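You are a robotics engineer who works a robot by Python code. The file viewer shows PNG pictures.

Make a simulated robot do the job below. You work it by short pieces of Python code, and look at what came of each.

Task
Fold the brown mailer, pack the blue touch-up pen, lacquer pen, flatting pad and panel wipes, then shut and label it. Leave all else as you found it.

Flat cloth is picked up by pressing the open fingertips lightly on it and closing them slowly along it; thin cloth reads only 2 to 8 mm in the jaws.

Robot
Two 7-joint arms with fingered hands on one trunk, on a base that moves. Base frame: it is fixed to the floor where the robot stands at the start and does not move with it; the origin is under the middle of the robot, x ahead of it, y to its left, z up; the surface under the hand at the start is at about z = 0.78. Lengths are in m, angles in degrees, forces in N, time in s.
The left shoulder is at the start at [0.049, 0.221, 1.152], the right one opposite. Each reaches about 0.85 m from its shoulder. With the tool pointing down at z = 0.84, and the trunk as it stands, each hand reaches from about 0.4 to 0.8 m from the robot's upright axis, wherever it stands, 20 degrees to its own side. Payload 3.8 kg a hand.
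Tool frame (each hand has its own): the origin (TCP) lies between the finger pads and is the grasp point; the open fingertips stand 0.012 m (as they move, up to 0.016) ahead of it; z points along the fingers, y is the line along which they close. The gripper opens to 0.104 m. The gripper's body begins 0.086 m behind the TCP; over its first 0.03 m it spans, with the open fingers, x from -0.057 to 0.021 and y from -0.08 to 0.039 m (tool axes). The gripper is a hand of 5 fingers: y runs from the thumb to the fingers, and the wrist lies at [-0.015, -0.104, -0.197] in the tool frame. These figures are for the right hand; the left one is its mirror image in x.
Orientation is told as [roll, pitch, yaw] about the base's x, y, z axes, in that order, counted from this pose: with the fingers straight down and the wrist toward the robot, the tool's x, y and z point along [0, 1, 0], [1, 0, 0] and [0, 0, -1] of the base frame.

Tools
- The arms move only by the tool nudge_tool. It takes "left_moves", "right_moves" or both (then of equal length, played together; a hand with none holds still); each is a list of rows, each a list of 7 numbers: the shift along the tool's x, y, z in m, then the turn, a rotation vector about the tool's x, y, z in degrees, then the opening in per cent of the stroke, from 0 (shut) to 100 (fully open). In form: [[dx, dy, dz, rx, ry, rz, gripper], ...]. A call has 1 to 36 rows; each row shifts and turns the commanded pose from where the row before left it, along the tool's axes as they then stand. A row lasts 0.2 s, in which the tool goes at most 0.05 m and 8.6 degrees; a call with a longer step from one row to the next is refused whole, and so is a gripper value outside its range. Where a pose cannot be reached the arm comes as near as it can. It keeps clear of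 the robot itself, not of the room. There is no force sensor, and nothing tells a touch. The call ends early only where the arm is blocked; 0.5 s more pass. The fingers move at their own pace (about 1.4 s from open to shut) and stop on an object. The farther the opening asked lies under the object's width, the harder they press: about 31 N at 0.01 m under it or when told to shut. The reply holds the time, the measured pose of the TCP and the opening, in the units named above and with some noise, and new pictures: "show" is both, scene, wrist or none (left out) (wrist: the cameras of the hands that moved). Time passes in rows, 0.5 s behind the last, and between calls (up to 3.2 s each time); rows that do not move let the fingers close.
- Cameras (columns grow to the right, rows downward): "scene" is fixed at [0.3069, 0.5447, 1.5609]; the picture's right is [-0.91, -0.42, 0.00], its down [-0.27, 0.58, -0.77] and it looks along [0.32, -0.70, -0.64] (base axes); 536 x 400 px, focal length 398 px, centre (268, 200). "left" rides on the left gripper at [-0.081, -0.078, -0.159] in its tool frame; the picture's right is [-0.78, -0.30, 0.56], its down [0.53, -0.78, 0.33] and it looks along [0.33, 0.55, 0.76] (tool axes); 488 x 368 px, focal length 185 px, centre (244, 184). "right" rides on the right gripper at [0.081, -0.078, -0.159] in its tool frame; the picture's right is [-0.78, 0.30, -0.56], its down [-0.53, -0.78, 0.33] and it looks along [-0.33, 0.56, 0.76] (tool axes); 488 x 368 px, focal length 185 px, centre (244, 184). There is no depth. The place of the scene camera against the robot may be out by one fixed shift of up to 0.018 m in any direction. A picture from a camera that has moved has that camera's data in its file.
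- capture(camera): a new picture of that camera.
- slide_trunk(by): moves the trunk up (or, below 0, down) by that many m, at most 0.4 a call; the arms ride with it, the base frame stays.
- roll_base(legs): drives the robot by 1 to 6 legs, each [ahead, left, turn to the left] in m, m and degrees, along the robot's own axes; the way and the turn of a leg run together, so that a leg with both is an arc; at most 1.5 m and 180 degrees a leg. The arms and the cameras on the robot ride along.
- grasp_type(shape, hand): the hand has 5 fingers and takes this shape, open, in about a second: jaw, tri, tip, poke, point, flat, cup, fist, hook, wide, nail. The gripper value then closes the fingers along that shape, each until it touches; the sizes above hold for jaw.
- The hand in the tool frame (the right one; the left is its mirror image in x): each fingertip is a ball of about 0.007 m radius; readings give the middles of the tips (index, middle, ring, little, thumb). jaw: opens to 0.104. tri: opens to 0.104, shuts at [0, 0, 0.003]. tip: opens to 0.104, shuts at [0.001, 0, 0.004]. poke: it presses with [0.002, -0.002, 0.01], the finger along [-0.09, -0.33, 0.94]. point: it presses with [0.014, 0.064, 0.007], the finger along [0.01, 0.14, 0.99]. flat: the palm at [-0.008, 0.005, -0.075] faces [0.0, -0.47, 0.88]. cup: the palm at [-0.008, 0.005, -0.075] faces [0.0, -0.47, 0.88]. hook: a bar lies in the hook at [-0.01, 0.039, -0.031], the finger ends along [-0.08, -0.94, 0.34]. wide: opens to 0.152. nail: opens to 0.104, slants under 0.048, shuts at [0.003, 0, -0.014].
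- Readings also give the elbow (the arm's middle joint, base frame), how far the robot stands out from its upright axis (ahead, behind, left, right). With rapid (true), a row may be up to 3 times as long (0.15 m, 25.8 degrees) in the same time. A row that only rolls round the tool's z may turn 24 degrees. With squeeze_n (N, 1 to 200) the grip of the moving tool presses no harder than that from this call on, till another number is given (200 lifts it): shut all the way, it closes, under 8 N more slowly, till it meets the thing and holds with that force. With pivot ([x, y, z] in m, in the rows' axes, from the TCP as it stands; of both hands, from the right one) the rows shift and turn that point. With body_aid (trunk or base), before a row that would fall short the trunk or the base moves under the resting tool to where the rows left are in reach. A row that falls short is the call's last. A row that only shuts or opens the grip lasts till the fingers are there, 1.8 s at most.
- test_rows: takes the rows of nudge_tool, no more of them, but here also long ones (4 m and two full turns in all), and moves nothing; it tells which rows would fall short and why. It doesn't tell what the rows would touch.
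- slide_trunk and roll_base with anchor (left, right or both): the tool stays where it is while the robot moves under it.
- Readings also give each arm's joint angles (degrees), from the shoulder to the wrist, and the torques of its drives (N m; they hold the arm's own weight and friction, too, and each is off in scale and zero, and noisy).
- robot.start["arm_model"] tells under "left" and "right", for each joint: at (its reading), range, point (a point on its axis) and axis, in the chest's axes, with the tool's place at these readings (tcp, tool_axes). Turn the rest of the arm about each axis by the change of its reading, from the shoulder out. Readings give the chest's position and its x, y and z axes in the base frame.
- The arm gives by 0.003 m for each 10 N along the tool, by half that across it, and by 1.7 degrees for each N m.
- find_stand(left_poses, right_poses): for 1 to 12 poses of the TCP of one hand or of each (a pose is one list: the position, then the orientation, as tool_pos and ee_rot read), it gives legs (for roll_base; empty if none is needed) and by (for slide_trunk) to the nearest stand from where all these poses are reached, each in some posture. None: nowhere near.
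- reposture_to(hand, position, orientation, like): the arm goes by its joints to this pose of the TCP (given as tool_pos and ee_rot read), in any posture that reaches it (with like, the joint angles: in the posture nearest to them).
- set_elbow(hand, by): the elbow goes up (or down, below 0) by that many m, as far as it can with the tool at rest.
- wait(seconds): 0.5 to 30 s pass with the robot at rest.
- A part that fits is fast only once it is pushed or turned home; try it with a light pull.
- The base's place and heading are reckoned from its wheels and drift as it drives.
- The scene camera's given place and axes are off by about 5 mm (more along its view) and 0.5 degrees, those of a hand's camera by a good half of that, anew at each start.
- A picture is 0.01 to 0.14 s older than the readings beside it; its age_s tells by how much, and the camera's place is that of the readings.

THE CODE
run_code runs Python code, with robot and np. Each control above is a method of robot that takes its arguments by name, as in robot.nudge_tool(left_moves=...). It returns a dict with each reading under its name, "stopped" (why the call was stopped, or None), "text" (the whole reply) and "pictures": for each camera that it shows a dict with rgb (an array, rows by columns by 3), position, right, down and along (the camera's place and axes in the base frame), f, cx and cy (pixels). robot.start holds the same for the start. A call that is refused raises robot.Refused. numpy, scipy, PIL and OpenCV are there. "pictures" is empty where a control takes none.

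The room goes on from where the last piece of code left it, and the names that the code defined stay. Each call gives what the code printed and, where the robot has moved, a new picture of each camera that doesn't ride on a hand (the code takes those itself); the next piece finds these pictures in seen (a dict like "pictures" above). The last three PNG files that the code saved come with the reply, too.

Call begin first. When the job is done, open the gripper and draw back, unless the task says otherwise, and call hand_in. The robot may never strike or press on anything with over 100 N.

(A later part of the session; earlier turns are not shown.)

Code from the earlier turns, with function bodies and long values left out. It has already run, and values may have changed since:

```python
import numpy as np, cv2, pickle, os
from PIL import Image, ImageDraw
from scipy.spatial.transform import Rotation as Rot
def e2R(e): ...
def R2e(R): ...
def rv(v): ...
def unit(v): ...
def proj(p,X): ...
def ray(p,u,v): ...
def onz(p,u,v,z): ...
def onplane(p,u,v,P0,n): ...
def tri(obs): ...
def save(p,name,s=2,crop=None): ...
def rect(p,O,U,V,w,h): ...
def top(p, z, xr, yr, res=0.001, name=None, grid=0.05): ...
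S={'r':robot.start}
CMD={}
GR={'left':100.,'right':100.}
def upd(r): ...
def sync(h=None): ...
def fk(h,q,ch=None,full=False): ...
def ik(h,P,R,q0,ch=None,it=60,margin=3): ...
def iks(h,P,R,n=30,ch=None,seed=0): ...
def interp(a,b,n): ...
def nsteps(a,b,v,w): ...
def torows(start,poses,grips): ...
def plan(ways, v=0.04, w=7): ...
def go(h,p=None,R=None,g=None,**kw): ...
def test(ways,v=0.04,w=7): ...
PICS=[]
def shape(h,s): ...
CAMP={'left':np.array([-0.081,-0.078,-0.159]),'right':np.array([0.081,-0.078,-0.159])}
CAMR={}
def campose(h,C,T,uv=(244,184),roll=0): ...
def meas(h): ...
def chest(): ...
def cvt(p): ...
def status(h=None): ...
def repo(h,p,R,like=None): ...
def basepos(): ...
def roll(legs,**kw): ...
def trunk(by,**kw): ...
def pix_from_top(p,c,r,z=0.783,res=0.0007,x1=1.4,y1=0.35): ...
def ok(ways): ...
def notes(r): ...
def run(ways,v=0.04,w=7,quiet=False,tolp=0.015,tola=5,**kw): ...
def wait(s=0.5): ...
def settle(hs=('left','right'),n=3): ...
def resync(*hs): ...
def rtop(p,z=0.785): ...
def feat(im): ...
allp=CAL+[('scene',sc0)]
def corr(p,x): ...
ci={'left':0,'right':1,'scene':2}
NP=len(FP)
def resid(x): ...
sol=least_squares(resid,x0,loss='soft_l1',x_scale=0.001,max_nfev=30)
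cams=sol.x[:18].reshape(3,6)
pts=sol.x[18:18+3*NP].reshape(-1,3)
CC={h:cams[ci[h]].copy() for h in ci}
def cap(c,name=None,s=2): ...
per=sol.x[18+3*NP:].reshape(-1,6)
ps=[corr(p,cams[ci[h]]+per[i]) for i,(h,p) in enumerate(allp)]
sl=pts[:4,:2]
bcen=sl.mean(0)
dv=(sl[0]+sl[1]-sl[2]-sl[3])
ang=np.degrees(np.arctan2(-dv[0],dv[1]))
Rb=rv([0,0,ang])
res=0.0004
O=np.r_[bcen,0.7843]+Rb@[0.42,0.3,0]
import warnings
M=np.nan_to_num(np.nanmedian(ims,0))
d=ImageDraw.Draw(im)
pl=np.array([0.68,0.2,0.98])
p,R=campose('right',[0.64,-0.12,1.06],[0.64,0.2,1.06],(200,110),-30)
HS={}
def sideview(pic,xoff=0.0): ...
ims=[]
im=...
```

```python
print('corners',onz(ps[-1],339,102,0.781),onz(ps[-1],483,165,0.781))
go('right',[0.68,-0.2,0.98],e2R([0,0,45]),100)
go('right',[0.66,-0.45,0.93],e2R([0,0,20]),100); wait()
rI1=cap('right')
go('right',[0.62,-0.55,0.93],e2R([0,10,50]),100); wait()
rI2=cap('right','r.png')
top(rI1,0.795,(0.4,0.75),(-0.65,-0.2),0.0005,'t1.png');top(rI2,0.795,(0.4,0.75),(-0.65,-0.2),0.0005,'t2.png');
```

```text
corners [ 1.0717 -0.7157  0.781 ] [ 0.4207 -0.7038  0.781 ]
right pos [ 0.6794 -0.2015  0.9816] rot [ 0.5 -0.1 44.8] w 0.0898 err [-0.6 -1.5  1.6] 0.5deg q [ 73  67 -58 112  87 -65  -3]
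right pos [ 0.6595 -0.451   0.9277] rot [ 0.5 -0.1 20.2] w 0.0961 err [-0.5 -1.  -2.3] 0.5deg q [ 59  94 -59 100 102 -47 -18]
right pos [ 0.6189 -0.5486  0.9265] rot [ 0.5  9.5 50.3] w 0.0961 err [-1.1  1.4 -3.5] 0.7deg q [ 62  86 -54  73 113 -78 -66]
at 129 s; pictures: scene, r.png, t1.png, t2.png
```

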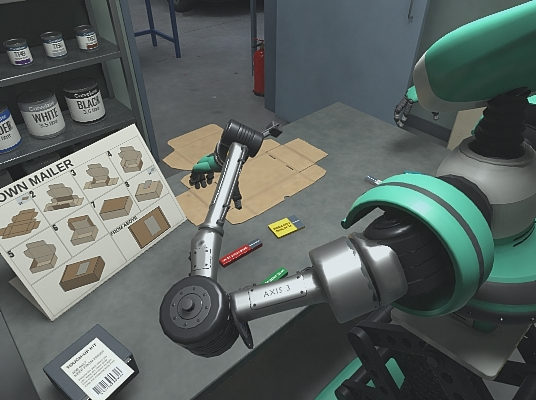

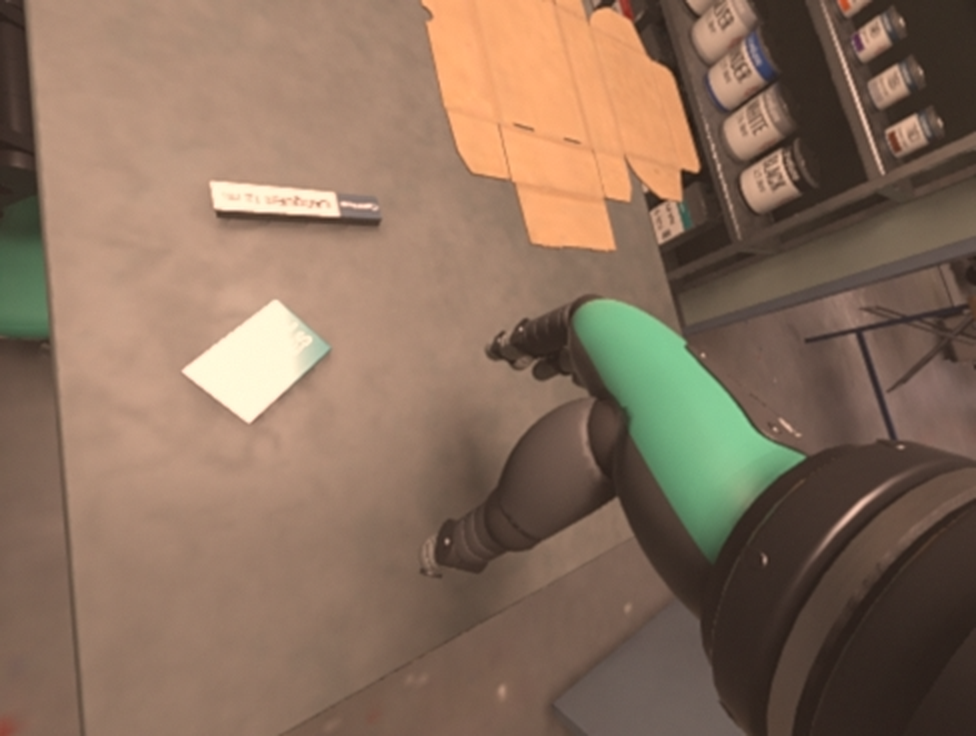

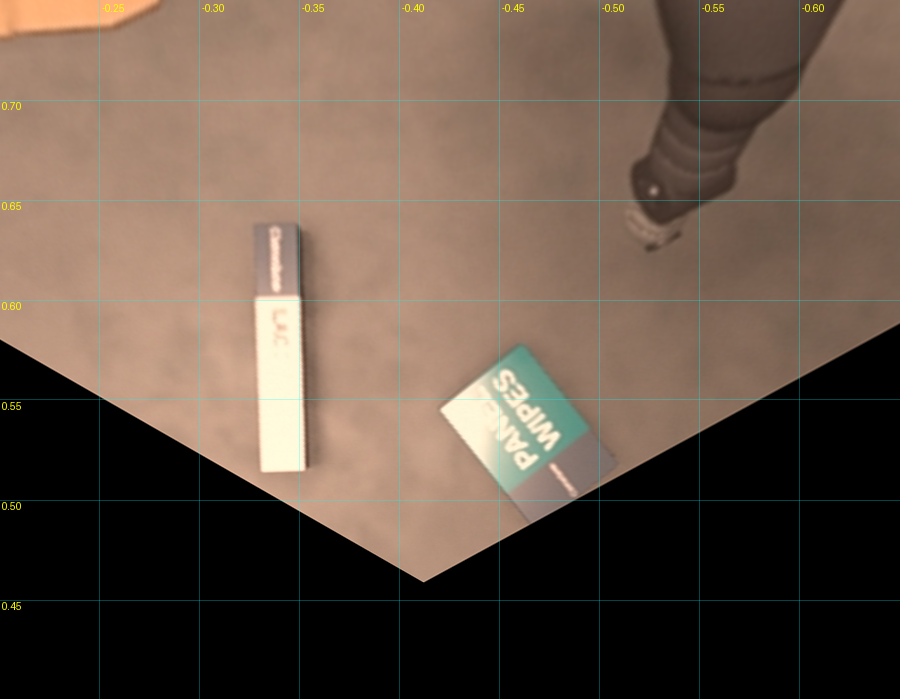

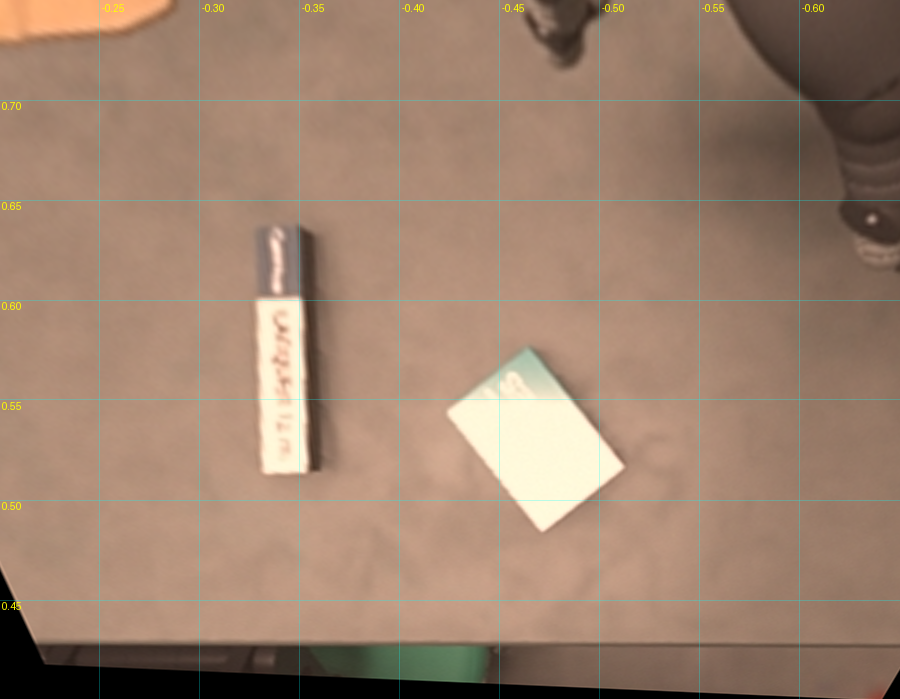

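```python
lib6=r'''
def plan(ways,v=0.04,w=7):
    hs=list(ways); n=len(ways[hs[0]]); cur={h:CMD[h] for h in hs}; g={h:GR[h] for h in hs}
    poses={h:[] for h in hs}; grips={h:[] for h in hs}
    for i in range(n):
        tg={}
        for h in hs:
            wp=ways[h][i]
            tg[h]=(cur[h][0] if wp[0] is None else np.array(wp[0],float), cur[h][1] if (len(wp)<2 or wp[1] is None) else wp[1])
        k=max(nsteps(cur[h],tg[h],v,w) for h in hs)
        for h in hs:
            wp=ways[h][i]; g2=g[h] if (len(wp)<3 or wp[2] is None) else wp[2]
            poses[h]+=interp(cur[h],tg[h],k); grips[h]+=[g2]*k; g[h]=g2; cur[h]=tg[h]
    return poses,grips
def fine(h,p,R,g=None,**kw):
    # free-air move with one correction by the readings
    if not go(h,p,R,g,quiet=True,**kw): return False
    wait(); sync(h); r=go(h,p,R,quiet=True); wait(); e=meas(h)[0]-np.array(p)
    CMD[h]=meas(h); print(h,'at',meas(h)[0],np.round(R2e(meas(h)[1]),1),'err',np.round(e*1000,1),'q',np.round(S['r'][h+'_joint angles']).astype(int)); return r
def tau(h): return np.array(S['r'][h+'_joint torques'])
def force(h,t0):
    p,R,pts,axs=fk(h,S['r'][h+'_joint angles'],full=True)
    J=np.cross(axs,p-pts); W=np.array([.4,.4,.7,.7,2,2,2])
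    return np.linalg.lstsq(J*W[:,None],(tau(h)-t0)*W,rcond=None)[0]
def tips(h):
    p,R=meas(h); return p+np.array(S['r'][h+'_fingertips'])@R.T
def probe(h,d,n,t0=None):
    t0=tau(h) if t0 is None else t0; f0=np.array(S['r'][h+'_fingertips'])
    for i in range(n):
        go(h,CMD[h][0]+np.array(d),quiet=True); 
        print('cmd',CMD[h][0],'err',np.round((meas(h)[0]-CMD[h][0])*1000,1),'F',np.round(force(h,t0),1),'tips',np.round((np.array(S['r'][h+'_fingertips'])-f0)[[0,1,4]].ravel()*1000,1))
    return t0
# ---- blank model (a: towards lid, b: to the left)
def panels(A):
    g=lambda k:A.get(k,0.)
    out={}
    def hinge(T,pt,ax,ang):
        R=rv(np.array(ax,float)*ang); pt=np.array(pt,float); return (T[0]@R,T[1]+T[0]@(pt-R@pt))
    def add(n,T,P): out[n]=(np.c_[np.array(P,float),np.zeros(len(P))]@T[0].T+T[1],T)
    I=(np.eye(3),np.zeros(3))
    add('base',I,[(-.081,-.1265),(-.081,.1265),(.081,.1265),(.081,-.1265)])
    TF=hinge(I,[-.081,0,0],[0,1,0],g('F')); add('F',TF,[(-.081,-.122),(-.1566,-.122),(-.1566,-.011),(-.146,0),(-.1566,.011),(-.1566,.122),(-.081,.122)])
    TB=hinge(I,[.081,0,0],[0,-1,0],g('B')); add('B',TB,[(.081,-.122),(.157,-.122),(.157,.122),(.081,.122)])
    TL=hinge(TB,[.157,0,0],[0,-1,0],g('lid')); add('lid',TL,[(.157,-.113),(.315,-.113),(.315,.113),(.157,.113)])
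    TT=hinge(TL,[.315,0,0],[0,-1,0],g('tuck')); add('tuck',TT,[(.315,-.11),(.368,-.11),(.38,-.104),(.385,-.092),(.385,.092),(.38,.104),(.368,.11),(.315,.11)])
    for s,n in [(1,'L'),(-1,'R')]:
        ear=[(.085,.122),(.085,.199),(.139,.199),(.151,.175),(.155,.122)]
        add('eF'+n,hinge(TF,[0,s*.122,0],[s,0,0],g('eF'+n)),[(-a,s*b) for a,b in ear])
        add('eB'+n,hinge(TB,[0,s*.122,0],[s,0,0],g('eB'+n)),[(a,s*b) for a,b in ear])
        add('d'+n,hinge(TL,[0,s*.113,0],[s,0,0],g('d'+n)),[(a,s*b) for a,b in [(.158,.113),(.162,.128),(.178,.148),(.2,.165),(.227,.181),(.287,.181),(.31,.113)]])
        TS=hinge(I,[0,s*.1265,0],[s,0,0],g('s'+n)); add('s'+n,TS,[(-.082,s*.1265),(-.082,s*.2016),(.082,s*.2016),(.082,s*.1265)])
        T2=hinge(TS,[0,s*.2016,0],[s,0,0],g('i'+n)/2); T3=hinge(T2,[0,s*.2086,0],[s,0,0],g('i'+n)/2)
        add('i'+n,T3,[(-.079,s*.2086),(-.076,s*.28),(.076,s*.28),(.079,s*.2086)])
        for k,a in enumerate([-.043,.043]): add('slot%s%d'%(n,k),I,[(a-.017,s*.1165),(a-.017,s*.1215),(a+.017,s*.1215),(a+.017,s*.1165)])
    return out
BX={'c':np.array([0.896,-0.0747,0.7843]),'yaw':-0.36}
ANG={}
def B2T(X): return np.array(X,float)@rv([0,0,BX['yaw']]).T+BX['c']
def T2B(X): return (np.array(X,float)-BX['c'])@rv([0,0,BX['yaw']])
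def RB(e): return rv([0,0,BX['yaw']])@e2R(e)
def overlay(p,name=None,s=3,A=None,crop=None,only=None):
    im=Image.fromarray(p['rgb']); im=im.resize((im.width*s,im.height*s),Image.BICUBIC); d=ImageDraw.Draw(im,'RGBA')
    for n,(P,T) in panels(ANG if A is None else A).items():
        if only and n not in only: continue
        X=B2T(P)
        if (((X-p['position'])@p['along'])<0.02).any(): continue
        uv=proj(p,X)*s; d.line([tuple(x) for x in np.r_[uv,uv[:1]]],fill=(0,60,255,200),width=1)
    if crop: im=im.crop([c*s for c in crop])
    if name: im.save(name)
    return im
def btop(p,name=None,z=0,ar=(-0.2,0.4),br=(-0.32,0.32),res=0.0006,lines=True):
    Rb=rv([0,0,BX['yaw']]); O=B2T([ar[1],br[1],z])
    im=Image.fromarray(rect(p,O,Rb@[0,-res,0],Rb@[-res,0,0],int((br[1]-br[0])/res),int((ar[1]-ar[0])/res))); d=ImageDraw.Draw(im,'RGBA')
    if lines:
        for n,(P,T) in panels(ANG).items():
            uv=np.c_[(br[1]-P[:,1])/res,(ar[1]-P[:,0])/res]; d.line([tuple(x) for x in np.r_[uv,uv[:1]]],fill=(0,60,255,160),width=1)
    if name: im.save(name)
    return im
'''
open('lib6.py','w').write(lib6); exec(lib6)
sync()
run({'right':[([0.68,-0.15,0.98],e2R([0,0,20]))],'left':[([0.68,0.3,1.0],e2R([0,0,-20]))]})
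roll([[0.02,-0.22,0]]); wait(); sync()
l=cap('left'); r_=cap('right')
btop(l,'t1.png'); btop(r_,'t2.png'); overlay(cap('scene'),'s.png');
```

```text
right pos [ 0.6831 -0.1528  0.9783] rot [-0.3  0.1 19.7] w 0.0961 err [ 3.1 -2.8 -1.7] 0.4deg q [ 74  58 -61 120  61 -75  38]
left pos [0.6784 0.3011 0.9997] rot [  0.1   0.1 -20. ] w 0.0956 err [-1.6  1.1 -0.3] 0.1deg q [ 57  77 -38 115  78 -68  14]
base [ 0.201  -0.2154 -0.1   ] stopped None
at 139 s; pictures: scene, t1.png, t2.png, s.png
```

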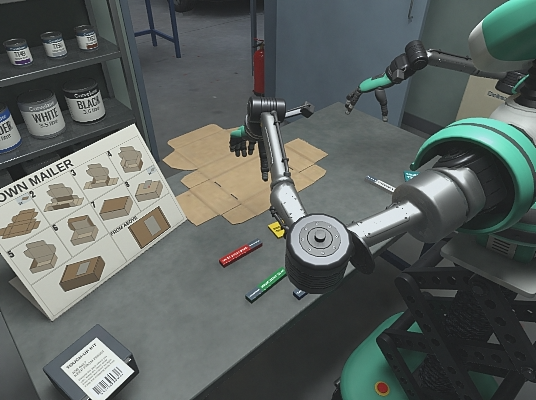

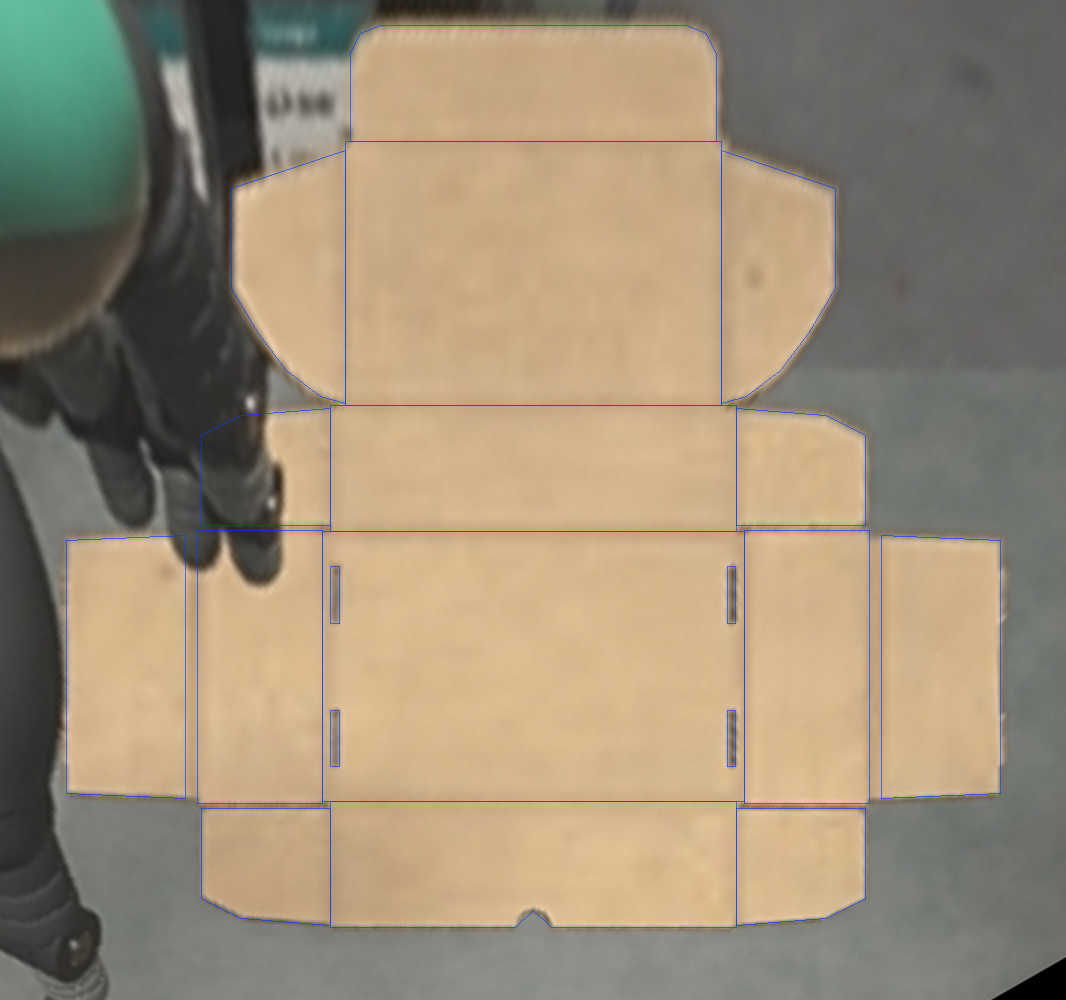

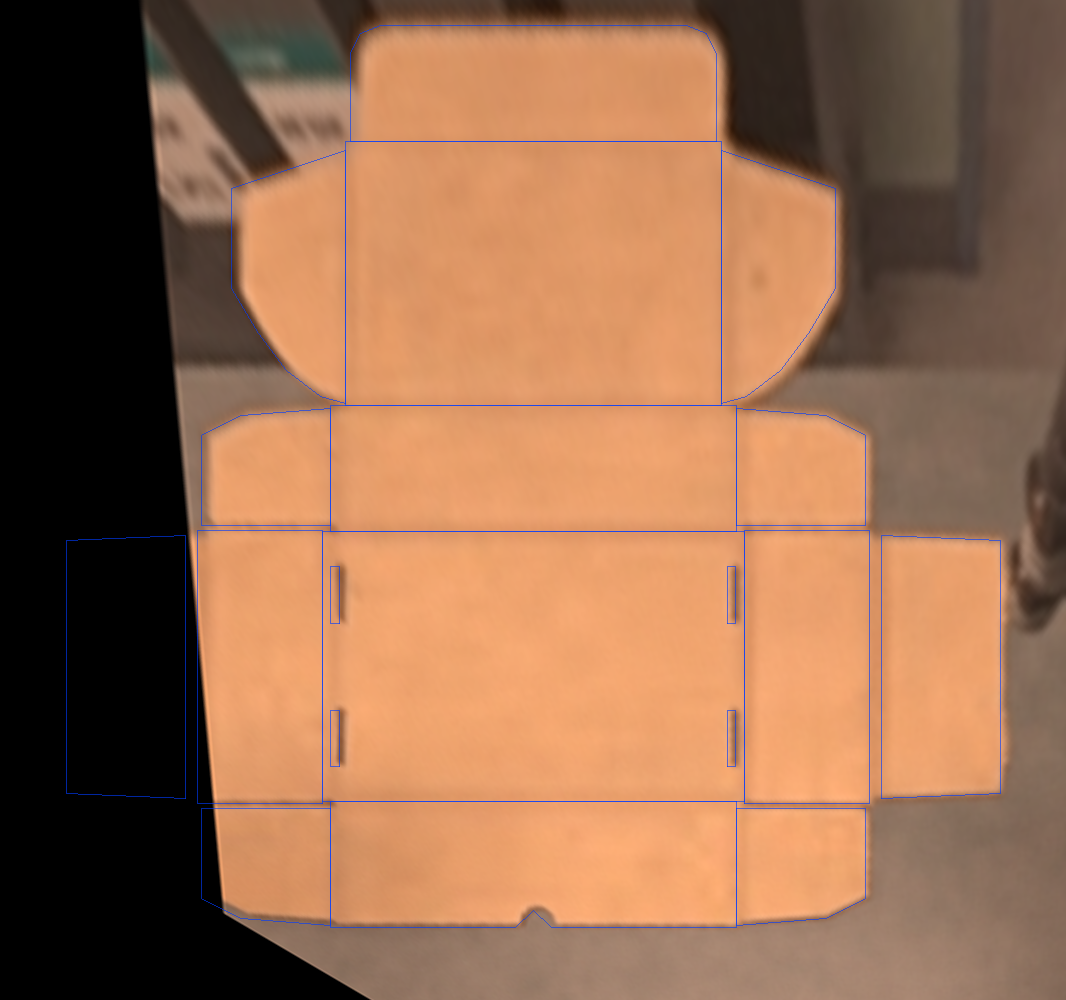

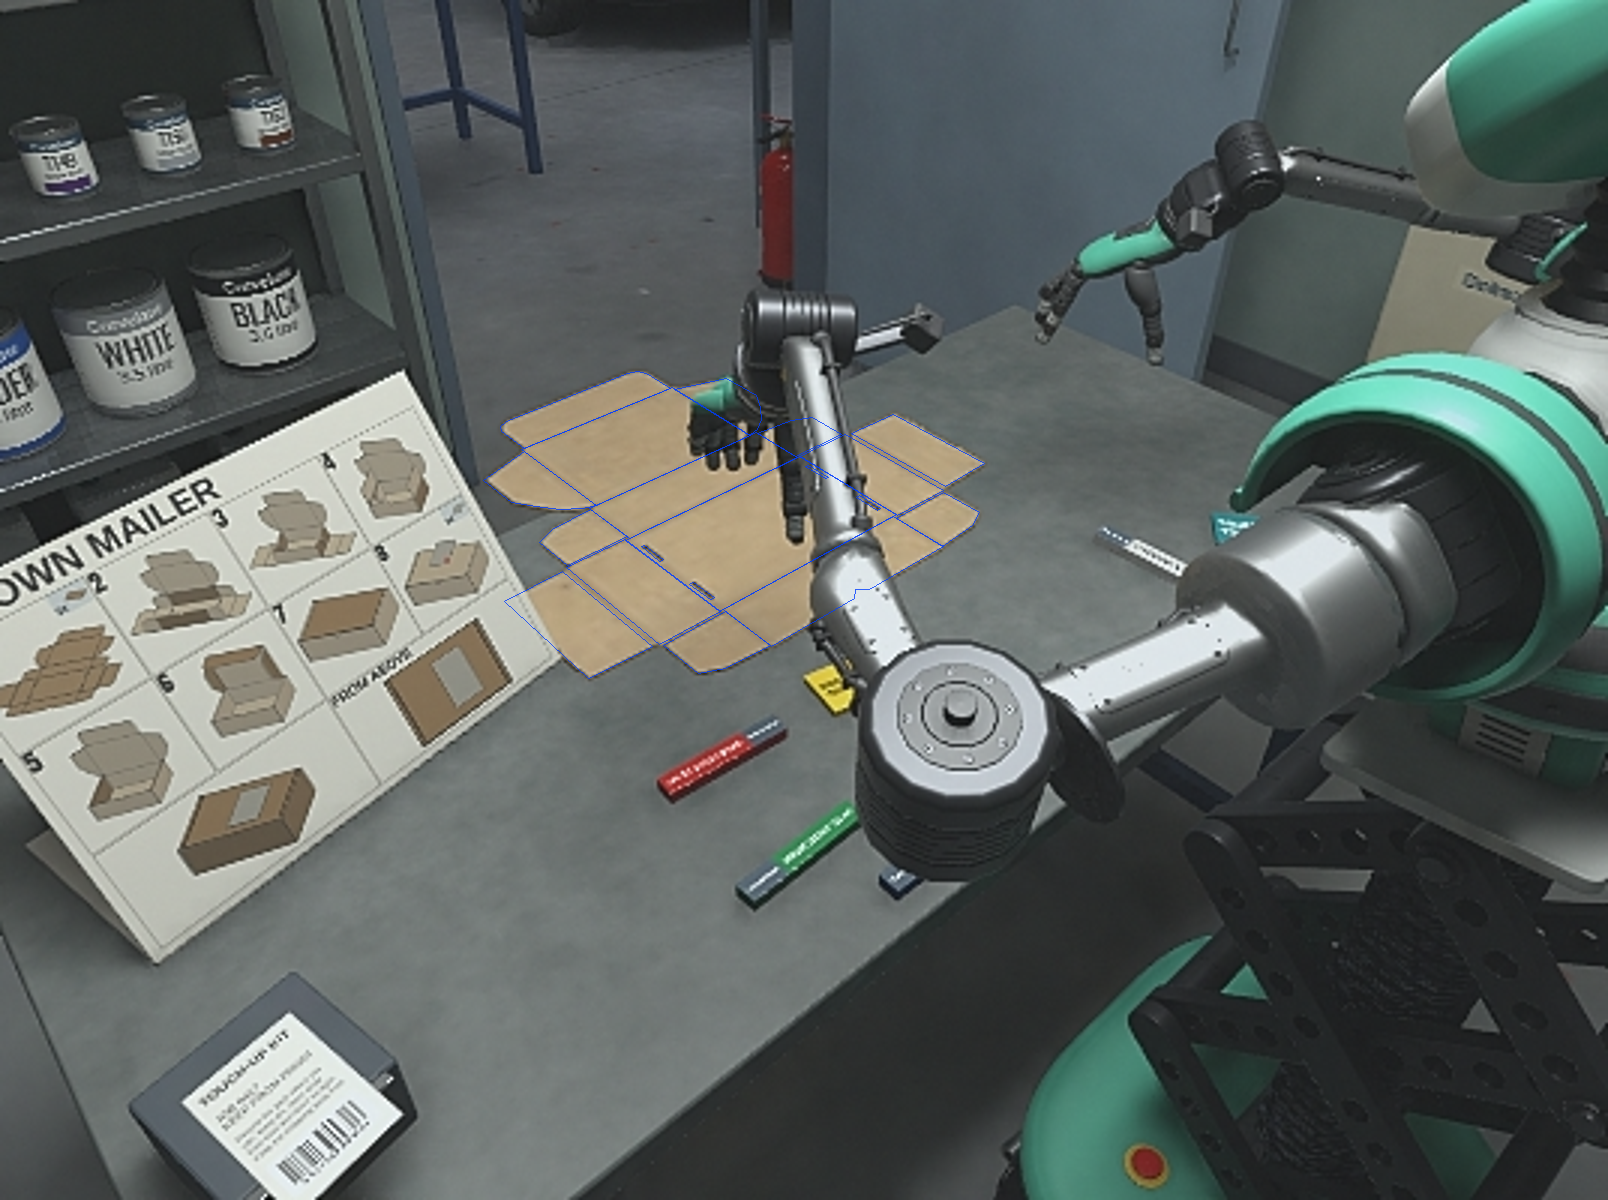

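```python
go('right',[0.66,-0.5,0.98])
fine('left',[0.85,-0.04,0.81],e2R([0,0,-40]),80)
print(tips('left'))
go('left',CMD['left'][0]-[0,0,0.008]); t0=probe('left',[0,0,-0.0015],8)
```

```text
right pos [ 0.6561 -0.4982  0.9827] rot [-0.3 -0.1 19.5] w 0.096 err [-3.9  1.8  2.7] 0.1deg q [ 67  87 -55 126  78 -60  22]
left at [ 0.8499 -0.0392  0.8098] [ -0.2   0.1 -40.2] err [-0.1  0.8 -0.2] q [ 61  32 -52  65  69 -56 -22]
[[ 0.8826 -0.0745  0.8052]
 [ 0.8942 -0.0624  0.8054]
 [ 0.906  -0.0494  0.8096]
 [ 0.9155 -0.0391  0.8245]
 [ 0.8124 -0.0081  0.8075]]
left pos [ 0.8499 -0.0415  0.8003] rot [ -0.2   0.1 -40.2] w 0.081 err [-0.  -2.3 -1.5] 0.0deg q [ 60  32 -52  65  69 -55 -22]
cmd [ 0.8499 -0.0392  0.8003] err [-1.  -0.2 -1. ] F [ 0.3 -0.3 -0.5] tips [0. 0. 0. 0. 0. 0. 0. 0. 0.]
cmd [ 0.8499 -0.0392  0.7988] err [ 0.7 -0.5 -0.6] F [ 0.1 -0.  -0.2] tips [0. 0. 0. 0. 0. 0. 0. 0. 0.]
cmd [ 0.8499 -0.0392  0.7973] err [-0.  -0.4 -2.2] F [ 0.3 -0.3 -0.3] tips [0. 0. 0. 0. 0. 0. 0. 0. 0.]
cmd [ 0.8499 -0.0392  0.7958] err [-0.5  0.3 -0.2] F [-1.   0.5 -1.1] tips [0. 0. 0. 0. 0. 0. 0. 0. 0.]
cmd [ 0.8499 -0.0392  0.7943] err [-0.4 -0.1  0.9] F [-0.3  0.7 -3.2] tips [ 0.   0.   0.   0.1  0.1 -1.7  0.   0.   0. ]
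cmd [ 0.8499 -0.0392  0.7928] err [-0.2 -1.7  1.2] F [-0.3  1.3 -5. ] tips [ 0.   0.   0.  -0.1 -1.  -0.2  0.   0.   0. ]
cmd [ 0.8499 -0.0392  0.7913] err [-0.3 -1.8  2.4] F [-0.4  1.1 -7.2] tips [ 0.   0.   0.  -0.1 -1.  -0.2  0.   0.   0. ]
cmd [ 0.8499 -0.0392  0.7898] err [ 0.  -1.8  3.7] F [-0.5  1.6 -8.6] tips [ 0.   0.   0.  -0.1 -1.  -0.2 -0.3 -1.5  0.4]
at 152 s; pictures: scene
```

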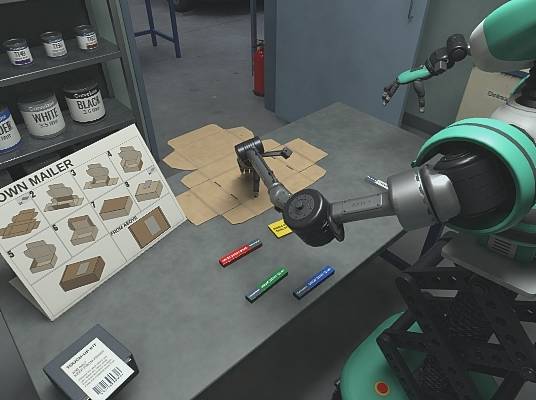

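```python
p=CMD['left'][0]
go('left',p+[0,-0.05,0.001],v=0.01); print(force('left',t0))
btop(cap('left'),'t1.png');
```

```text
left pos [ 0.8523 -0.0881  0.7953] rot [  0.2  -0.7 -39.7] w 0.0819 err [2.4 1.1 4.5] 1.0deg q [ 62  28 -55  64  65 -52 -16]
[-1.065  -3.3436 -8.2759]
at 156 s; pictures: scene, t1.png
```

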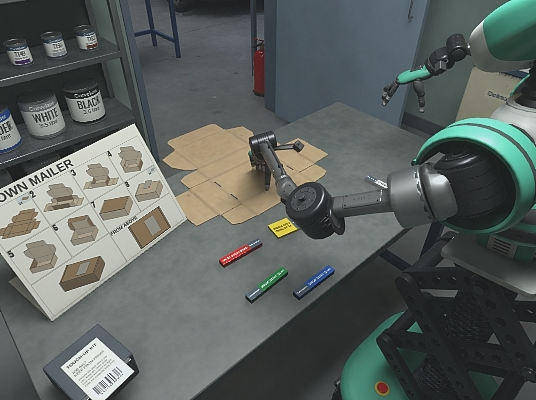

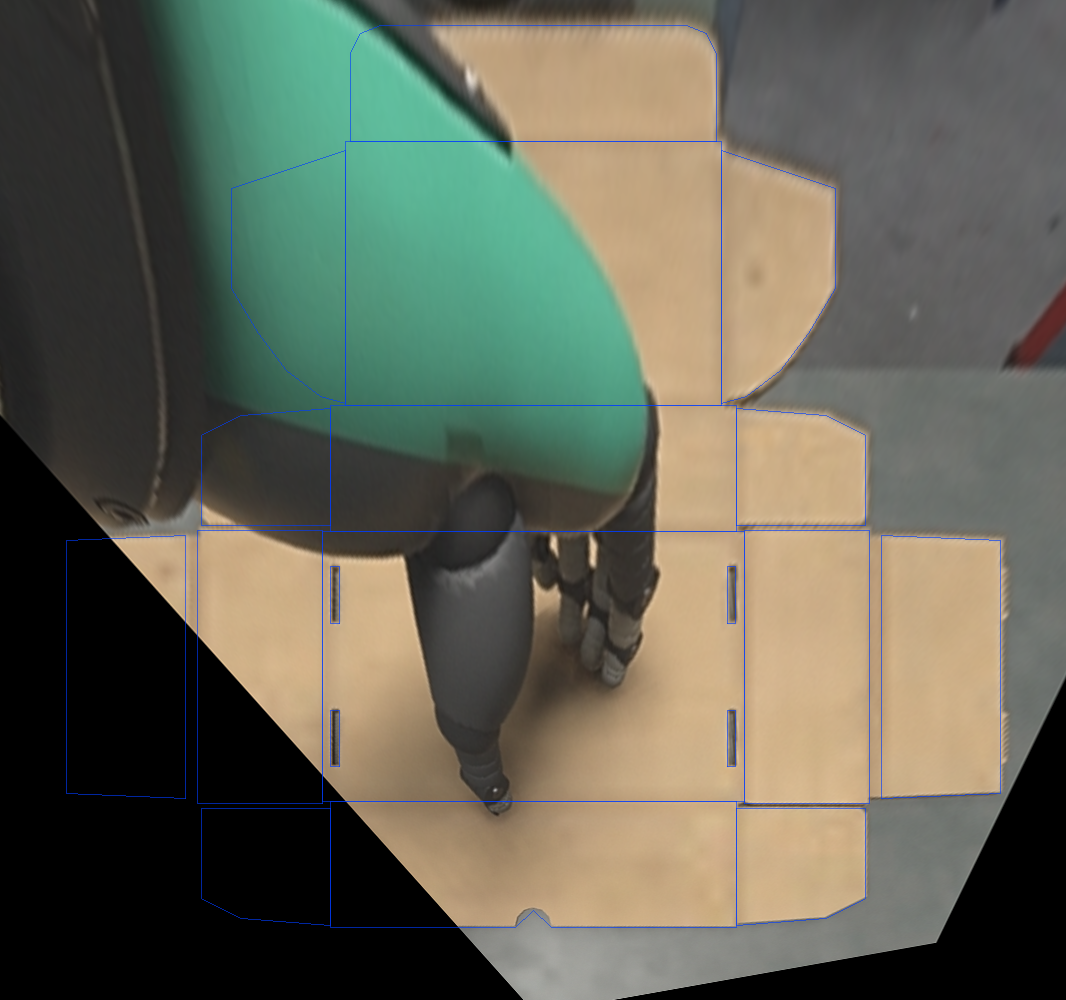

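```python
go('left',CMD['left'][0]+[0,0,0.06])
shape('left','flat'); sync('left')
ft=np.array(S['r']['left_fingertips']); print(ft)
def tcp_for(tipT,R,tip): return np.array(tipT,float)-R@np.array(tip)
R=e2R([0,0,-40])@rv([-15,0,0]); print(R2e(R),R@ft.T)
p=tcp_for([0.89,-0.06,0.7843+0.007+0.012],R,ft[1]); print(p)
print(test({'left':[(p,R)]}))
```

```text
left pos [ 0.8504 -0.0899  0.8483] rot [ -0.1   0.1 -40.1] w 0.0841 err [ 0.5 -0.7 -2.5] 0.1deg q [ 65  30 -54  69  65 -60 -13]
[[-0.0108  0.0921 -0.0201]
 [ 0.0109  0.1035 -0.0158]
 [ 0.0325  0.0933 -0.0203]
 [ 0.0527  0.0712 -0.03  ]
 [-0.0467  0.0522 -0.0448]]
[  0. -15. -40.] [[ 0.0572  0.0805  0.0859  0.0806 -0.0003]
 [-0.0621 -0.0533 -0.0297  0.0012 -0.0607]
 [ 0.0433  0.042   0.0438  0.0474  0.0568]]
[ 0.8095 -0.0067  0.7613]
every row is in reach
left fingertips at the last pose, as now bent (base frame): [[0.773, -0.397, 0.809], [0.799, -0.397, 0.807], [0.814, -0.378, 0.809], [0.82, -0.345, 0.811], [0.724, -0.373, 0.822]]
at 160 s; pictures: scene
```

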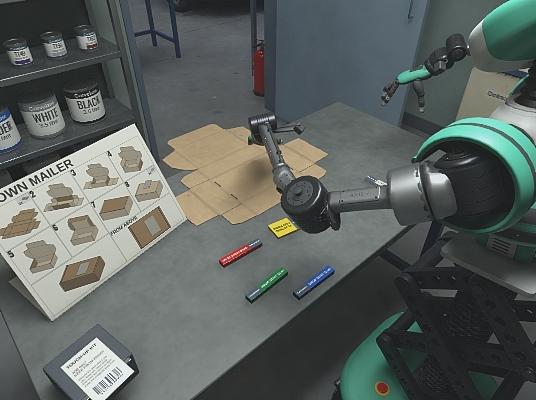

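```python
wait(1.0); ft=np.array(S['r']['left_fingertips']); print(ft)
p=tcp_for([0.89,-0.06,0.7843+0.007+0.012],R,ft[1])
go('left',p+[0,0,0.04],R); fine('left',p,R)
go('left',CMD['left'][0]-[0,0,0.005]); t0=probe('left',[0,0,-0.002],7); print(tips('left'))
```

```text
[[-0.0119  0.096  -0.0256]
 [ 0.0105  0.1059 -0.0187]
 [ 0.0324  0.098  -0.0239]
 [ 0.0539  0.0719 -0.0306]
 [-0.0407  0.0572 -0.047 ]]
left pos [ 0.8066 -0.0057  0.7987] rot [ -0.2 -15.1 -39.9] w 0.096 err [-2.  -0.3  0.9] 0.2deg q [ 44  48 -45  84  80 -37 -29]
left at [ 0.8082 -0.0063  0.76  ] [  0.3 -15.  -40. ] err [-0.4 -0.9  2.2] q [ 42  45 -46  78  82 -34 -35]
left pos [ 0.8104 -0.0063  0.7535] rot [  0.3 -15.  -40. ] w 0.096 err [ 2.2 -0.1 -1.5] 0.0deg q [ 42  44 -46  77  82 -34 -36]
cmd [ 0.8082 -0.0063  0.753 ] err [ 0.8  0.5 -1.8] F [-0.5  0.3  0.3] tips [0. 0. 0. 0. 0. 0. 0. 0. 0.]
cmd [ 0.8082 -0.0063  0.751 ] err [-0.2  0.5 -0.3] F [-0.5  0.1  0.3] tips [0. 0. 0. 0. 0. 0. 0. 0. 0.]
cmd [ 0.8082 -0.0063  0.749 ] err [ 1.7  0.7 -1.1] F [-0.1 -0.3 -0. ] tips [0. 0. 0. 0. 0. 0. 0. 0. 0.]
cmd [ 0.8082 -0.0063  0.747 ] err [ 1.6 -0.2 -0.1] F [ 0.3 -0.1 -0.2] tips [0. 0. 0. 0. 0. 0. 0. 0. 0.]
cmd [ 0.8082 -0.0063  0.745 ] err [ 1.9 -0.3 -2. ] F [-0.2 -0.3 -0. ] tips [0. 0. 0. 0. 0. 0. 0. 0. 0.]
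cmd [ 0.8082 -0.0063  0.743 ] err [ 0.9  0.3 -0.3] F [-0.1 -0.2 -0.6] tips [ 0.   0.   0.   0.5 -0.7 -1.3  0.   0.   0. ]
cmd [ 0.8082 -0.0063  0.741 ] err [ 1.4 -1.3  0.2] F [-0.8 -0.1 -0.5] tips [ 0.   0.   0.  -0.7  1.7 -1.4  0.   0.   0. ]
[[ 0.8677 -0.072   0.791 ]
 [ 0.8913 -0.0635  0.7889]
 [ 0.8976 -0.0403  0.7904]
 [ 0.8911 -0.0058  0.7899]
 [ 0.8162 -0.0665  0.8013]]
at 173 s; pictures: scene
```

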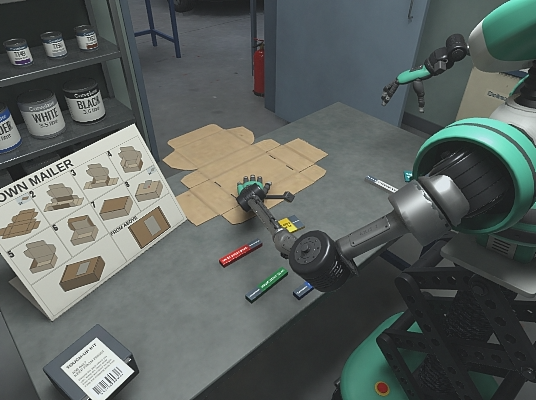

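```python
probe('left',[0,0,-0.002],3,t0)
p=CMD['left'][0]
go('left',p+[0,-0.04,0.0],v=0.008); print(force('left',t0))
btop(cap('left'),'t1.png');
```

```text
cmd [ 0.8082 -0.0063  0.739 ] err [ 1.5 -1.3  0.5] F [-1.   0.1 -3.1] tips [ 0.   0.   0.   1.  -0.7  0.2  0.   0.   0. ]
cmd [ 0.8082 -0.0063  0.737 ] err [ 2.5 -2.2  2.4] F [-1.3 -0.1 -3.9] tips [ 0.   0.   0.   1.  -0.7  0.2  0.   0.   0. ]
cmd [ 0.8082 -0.0063  0.735 ] err [ 2.4 -0.3  3.2] F [-2.   0.5 -4.6] tips [ 0.6  0.5  1.7  0.2 -0.1 -0.4  0.   0.   0. ]
left pos [ 0.81   -0.0438  0.7401] rot [  0.4 -16.5 -39.2] w 0.0 err [1.8 2.4 5.1] 1.7deg q [ 41  40 -47  77  75 -30 -30]
[-3.2485 -2.3405 -7.2814]
at 180 s; pictures: scene, t1.png
```

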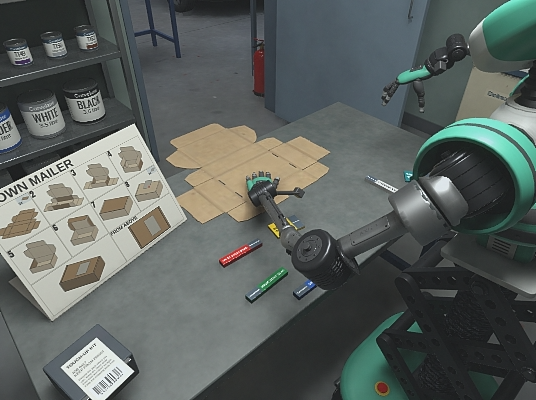

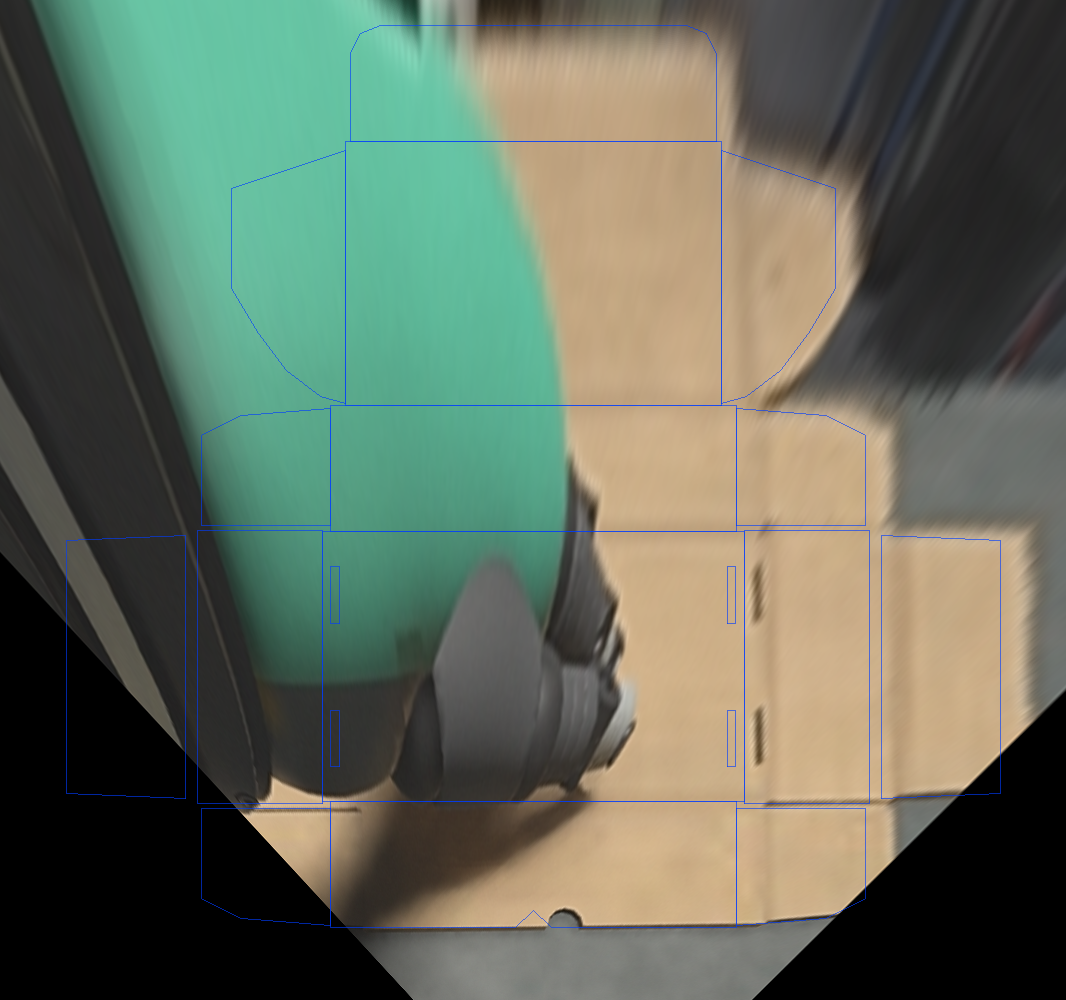

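```python
p=CMD['left'][0]
go('left',p+[-0.01,-0.15,0.0],v=0.01); print(force('left',t0))
BX['c']=np.array([0.89,-0.24,0.7843])
btop(cap('right'),'t1.png');
```

```text
left pos [ 0.8015 -0.1968  0.7374] rot [  0.3 -16.4 -39.5] w 0.096 err [ 3.3 -0.6  2.4] 1.5deg q [ 43  24 -52  77  43 -33  -2]
[-1.2872 -4.3668 -7.9673]
at 185 s; pictures: scene, t1.png
```

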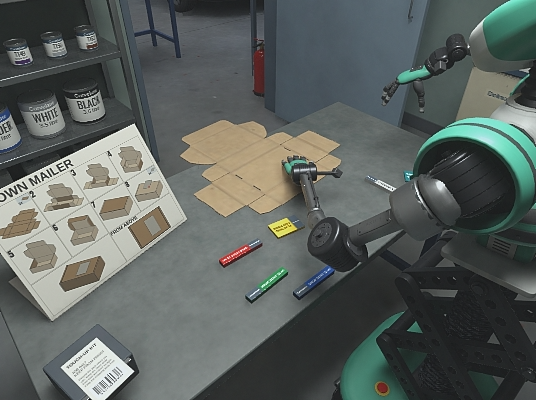

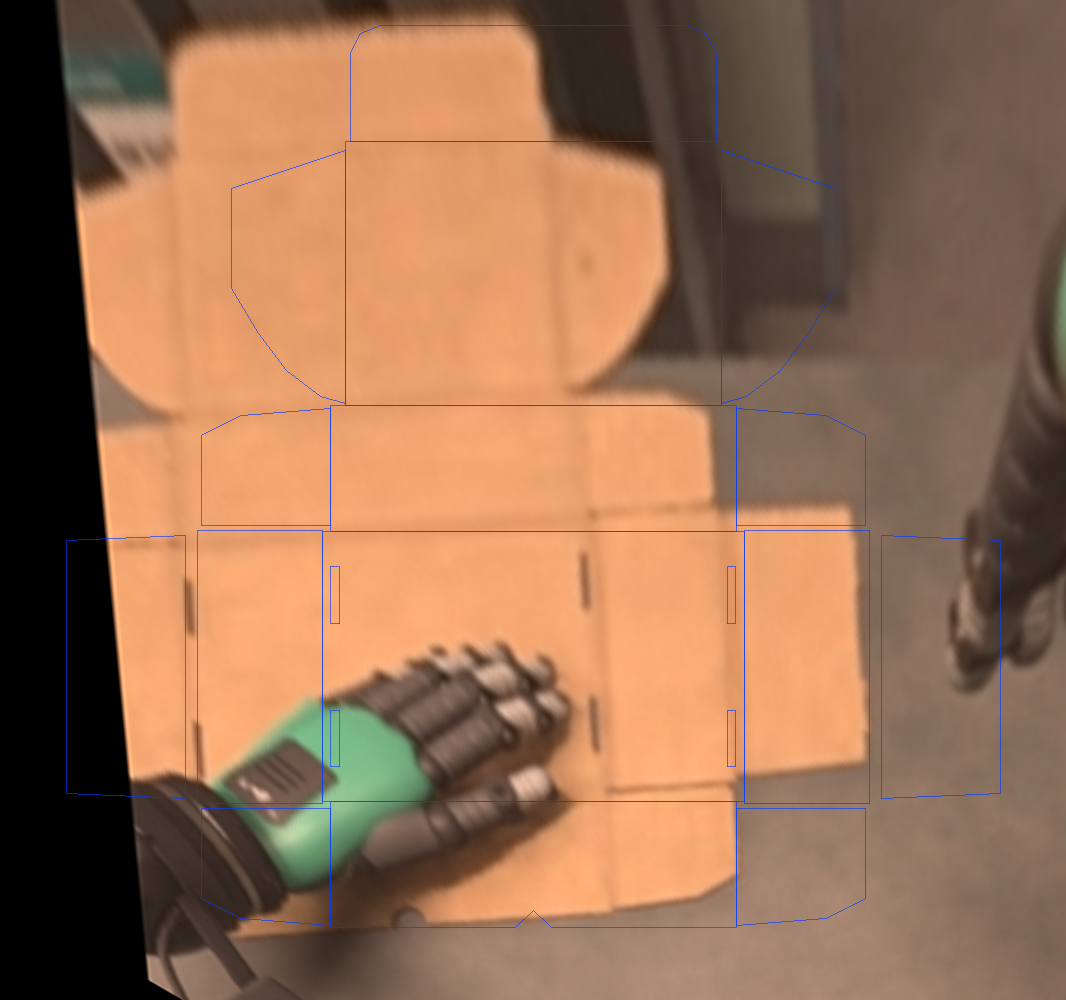

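```python
lib7=r'''
from scipy.ndimage import map_coordinates, gaussian_filter
from scipy.optimize import minimize, least_squares
def brown(c,p):
    f=p['rgb'].astype(float)+8
    x=np.log(f[...,0]/f[...,2])
    t={'left':0.25,'scene':0.2,'right':0.56}[c]
    b=np.clip((x-t)/0.3+0.5,0,1)
    return b
FREE={'F':[1,2,3,4],'B':[],'base':[],'lid':[],'tuck':[0,1,2,3,4,5,6]}
for n in 'LR':
    FREE['eF'+n]=[1,2,3]; FREE['eB'+n]=[1,2,3]; FREE['d'+n]=[1,2,3,4,5]; FREE['s'+n]=[]; FREE['i'+n]=[0,1,2]
    FREE['slot%s0'%n]=[1,3]; FREE['slot%s1'%n]=[1,3]
def edgepts(A,only=None,free=None):
    I=[];O=[]
    for n,(P,T) in panels(A).items():
        if only and not n.startswith(tuple(only)): continue
        c=P.mean(0); nz=T[0][:,2]
        for k in (free or FREE).get(n,[]):
            a,b=P[k],P[(k+1)%len(P)]; L=np.linalg.norm(b-a); m=np.cross(b-a,nz)/L
            if m@(c-a)<0: m=-m
            if n.startswith('slot'): m=-m
            N=max(1,int(L/(0.002 if n.startswith('slot') else 0.005)))
            X=a+(b-a)*((np.arange(N)+.5)/N)[:,None]; I.append(X); O.append(np.tile(m,(N,1)))
    return np.vstack(I),np.vstack(O)
def fitpose(pics,only=None,rng=0.02,apply=True):
    X,m=edgepts(ANG,only); c0=BX['c'].copy(); y0=BX['yaw']
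    Bs=[(p,brown(c,p)) for c,p in pics]
    def sc(x,d,Bs):
        R=rv([0,0,y0+x[2]]); c=c0+[x[0]/1000,x[1]/1000,0]; s=0
        for p,b in Bs:
            u1=proj(p,(X+m*d)@R.T+c); u2=proj(p,(X-m*d)@R.T+c)
            okk=(u1[:,0]>2)&(u1[:,0]<b.shape[1]-2)&(u1[:,1]>2)&(u1[:,1]<b.shape[0]-2)
            s+=((map_coordinates(b,(u1[:,::-1]-.5).T,order=1,mode='nearest')-map_coordinates(b,(u2[:,::-1]-.5).T,order=1,mode='nearest'))*okk).sum()
        return -s
    g=np.linspace(-rng,rng,9)*1000; best=min(((sc([a,b,y],0.005,Bs),a,b,y) for a in g for b in g for y in np.linspace(-1,1,7)*rng*300))
    x=np.array(best[1:])
    for d in [0.003,0.0012]:
        x=minimize(sc,x,args=(d,Bs),method='Nelder-Mead',options={'initial_simplex':x+np.vstack([np.zeros(3),np.diag([2,2,1.])]),'xatol':0.05,'fatol':0.01}).x
    c=c0+[x[0]/1000,x[1]/1000,0]; print('fit',c,round(y0+x[2],2),'shift',np.round(x,1),'score %.0f/%d'%(-sc(x,0.002,Bs),len(X)))
    if apply: BX['c']=c; BX['yaw']=y0+x[2]
'''
open('lib7.py','w').write(lib7); exec(lib7)
go('left',CMD['left'][0]+[0,0,0.05])
go('left',[0.7,0.0,0.95],e2R([0,0,-25])); wait()
BX['c']=np.array([0.893,-0.155,0.7843]); BX['yaw']=3.
l=cap('left'); r_=cap('right'); s_=cap('scene')
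for c,p in [('left',l),('right',r_),('scene',s_)]: fitpose([(c,p)])
fitpose([('left',l),('right',r_)])
btop(l,'t1.png');
```

```text
left pos [ 0.7998 -0.1961  0.7851] rot [  0.4 -15.  -40. ] w 0.096 err [1.6 0.2 0.1] 0.1deg q [ 45  26 -50  84  42 -41   1]
left pos [ 0.7037 -0.0013  0.9494] rot [ -0.1  -0.1 -25.1] w 0.096 err [ 3.7 -1.3 -0.6] 0.2deg q [ 45  60 -31 118  62 -74  18]
fit [ 0.8886 -0.1523  0.7843] 3.38 shift [-4.4  2.7  0.4] score 140/548
fit [ 0.8882 -0.1603  0.7843] 3.12 shift [-0.4 -8.  -0.3] score 107/548
fit [ 0.8872 -0.1498  0.7843] 3.4 shift [-1.  10.6  0.3] score 120/548
fit [ 0.8883 -0.1522  0.7843] 3.39 shift [ 1.1 -2.4 -0. ] score 213/548
at 191 s; pictures: scene, t1.png
```

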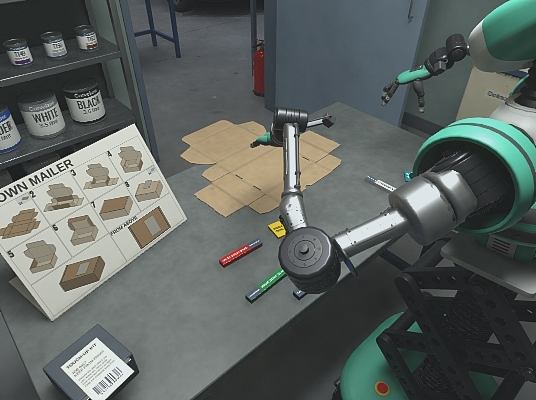

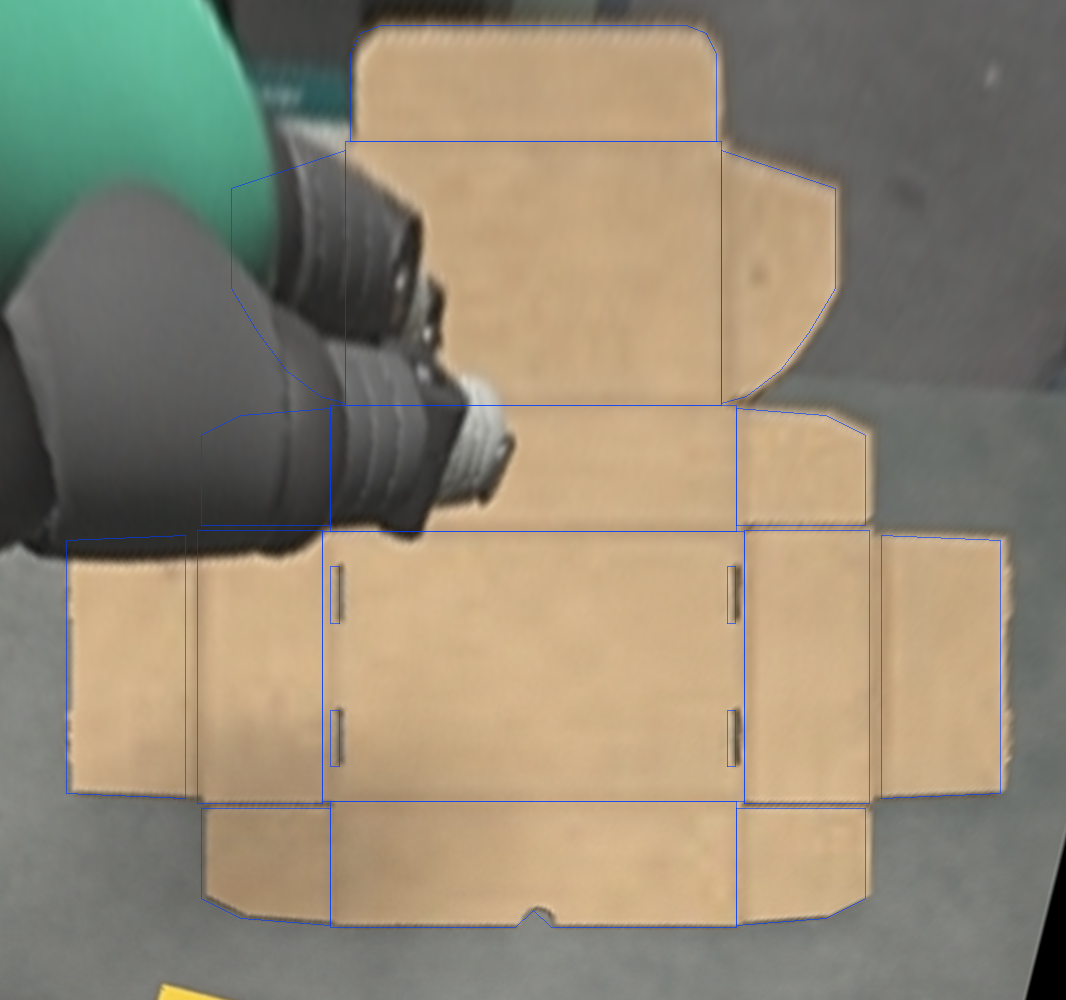

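```python
for c,p in [('left',l),('right',r_),('scene',s_)]:
    f=p['rgb'].astype(float)+8; x=np.log(f[...,0]/f[...,2])
    for X in [[0,0,0],[0.25,-0.05,0],[-0.2,-0.1,0],[-0.12,-0.25,0]]:
        u,v=proj(p,B2T(X)).astype(int)
        if 3<u<480 and 3<v<360: print(c,X,p['rgb'][v-2:v+3,u-2:u+3].mean((0,1)),x[v-2:v+3,u-2:u+3].mean())
Image.fromarray((np.hstack([brown('left',l),brown('right',r_)])*255).astype(np.uint8)).save('b.png')
btop(r_,'t2.png');
```

```text
left [0, 0, 0] [213.28 182.12 141.04] 0.3952236345247146
left [0.25, -0.05, 0] [197.12 167.76 129.84] 0.39753839013450637
left [-0.2, -0.1, 0] [129.16 131.24 125.64] 0.02600011442099703
left [-0.12, -0.25, 0] [120.04 122.48 117.72] 0.018208337736586377
right [0, 0, 0] [254.88 194.   131.92] 0.6306401905270888
right [0.25, -0.05, 0] [254.76 177.72 120.72] 0.7136546464284075
right [-0.2, -0.1, 0] [187.88 152.04 128.56] 0.3607513251895107
right [-0.12, -0.25, 0] [172.56 140.   118.24] 0.3578948427631051
scene [0, 0, 0] [187.16 166.56 131.48] 0.335912712537071
scene [0.25, -0.05, 0] [174.08 154.6  122.08] 0.33630465152023625
scene [-0.2, -0.1, 0] [111.72 118.44 116.6 ] -0.03992227240314333
scene [-0.12, -0.25, 0] [107.64 114.76 113.12] -0.04629759926160146
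at 191 s; pictures: b.png, t2.png
```

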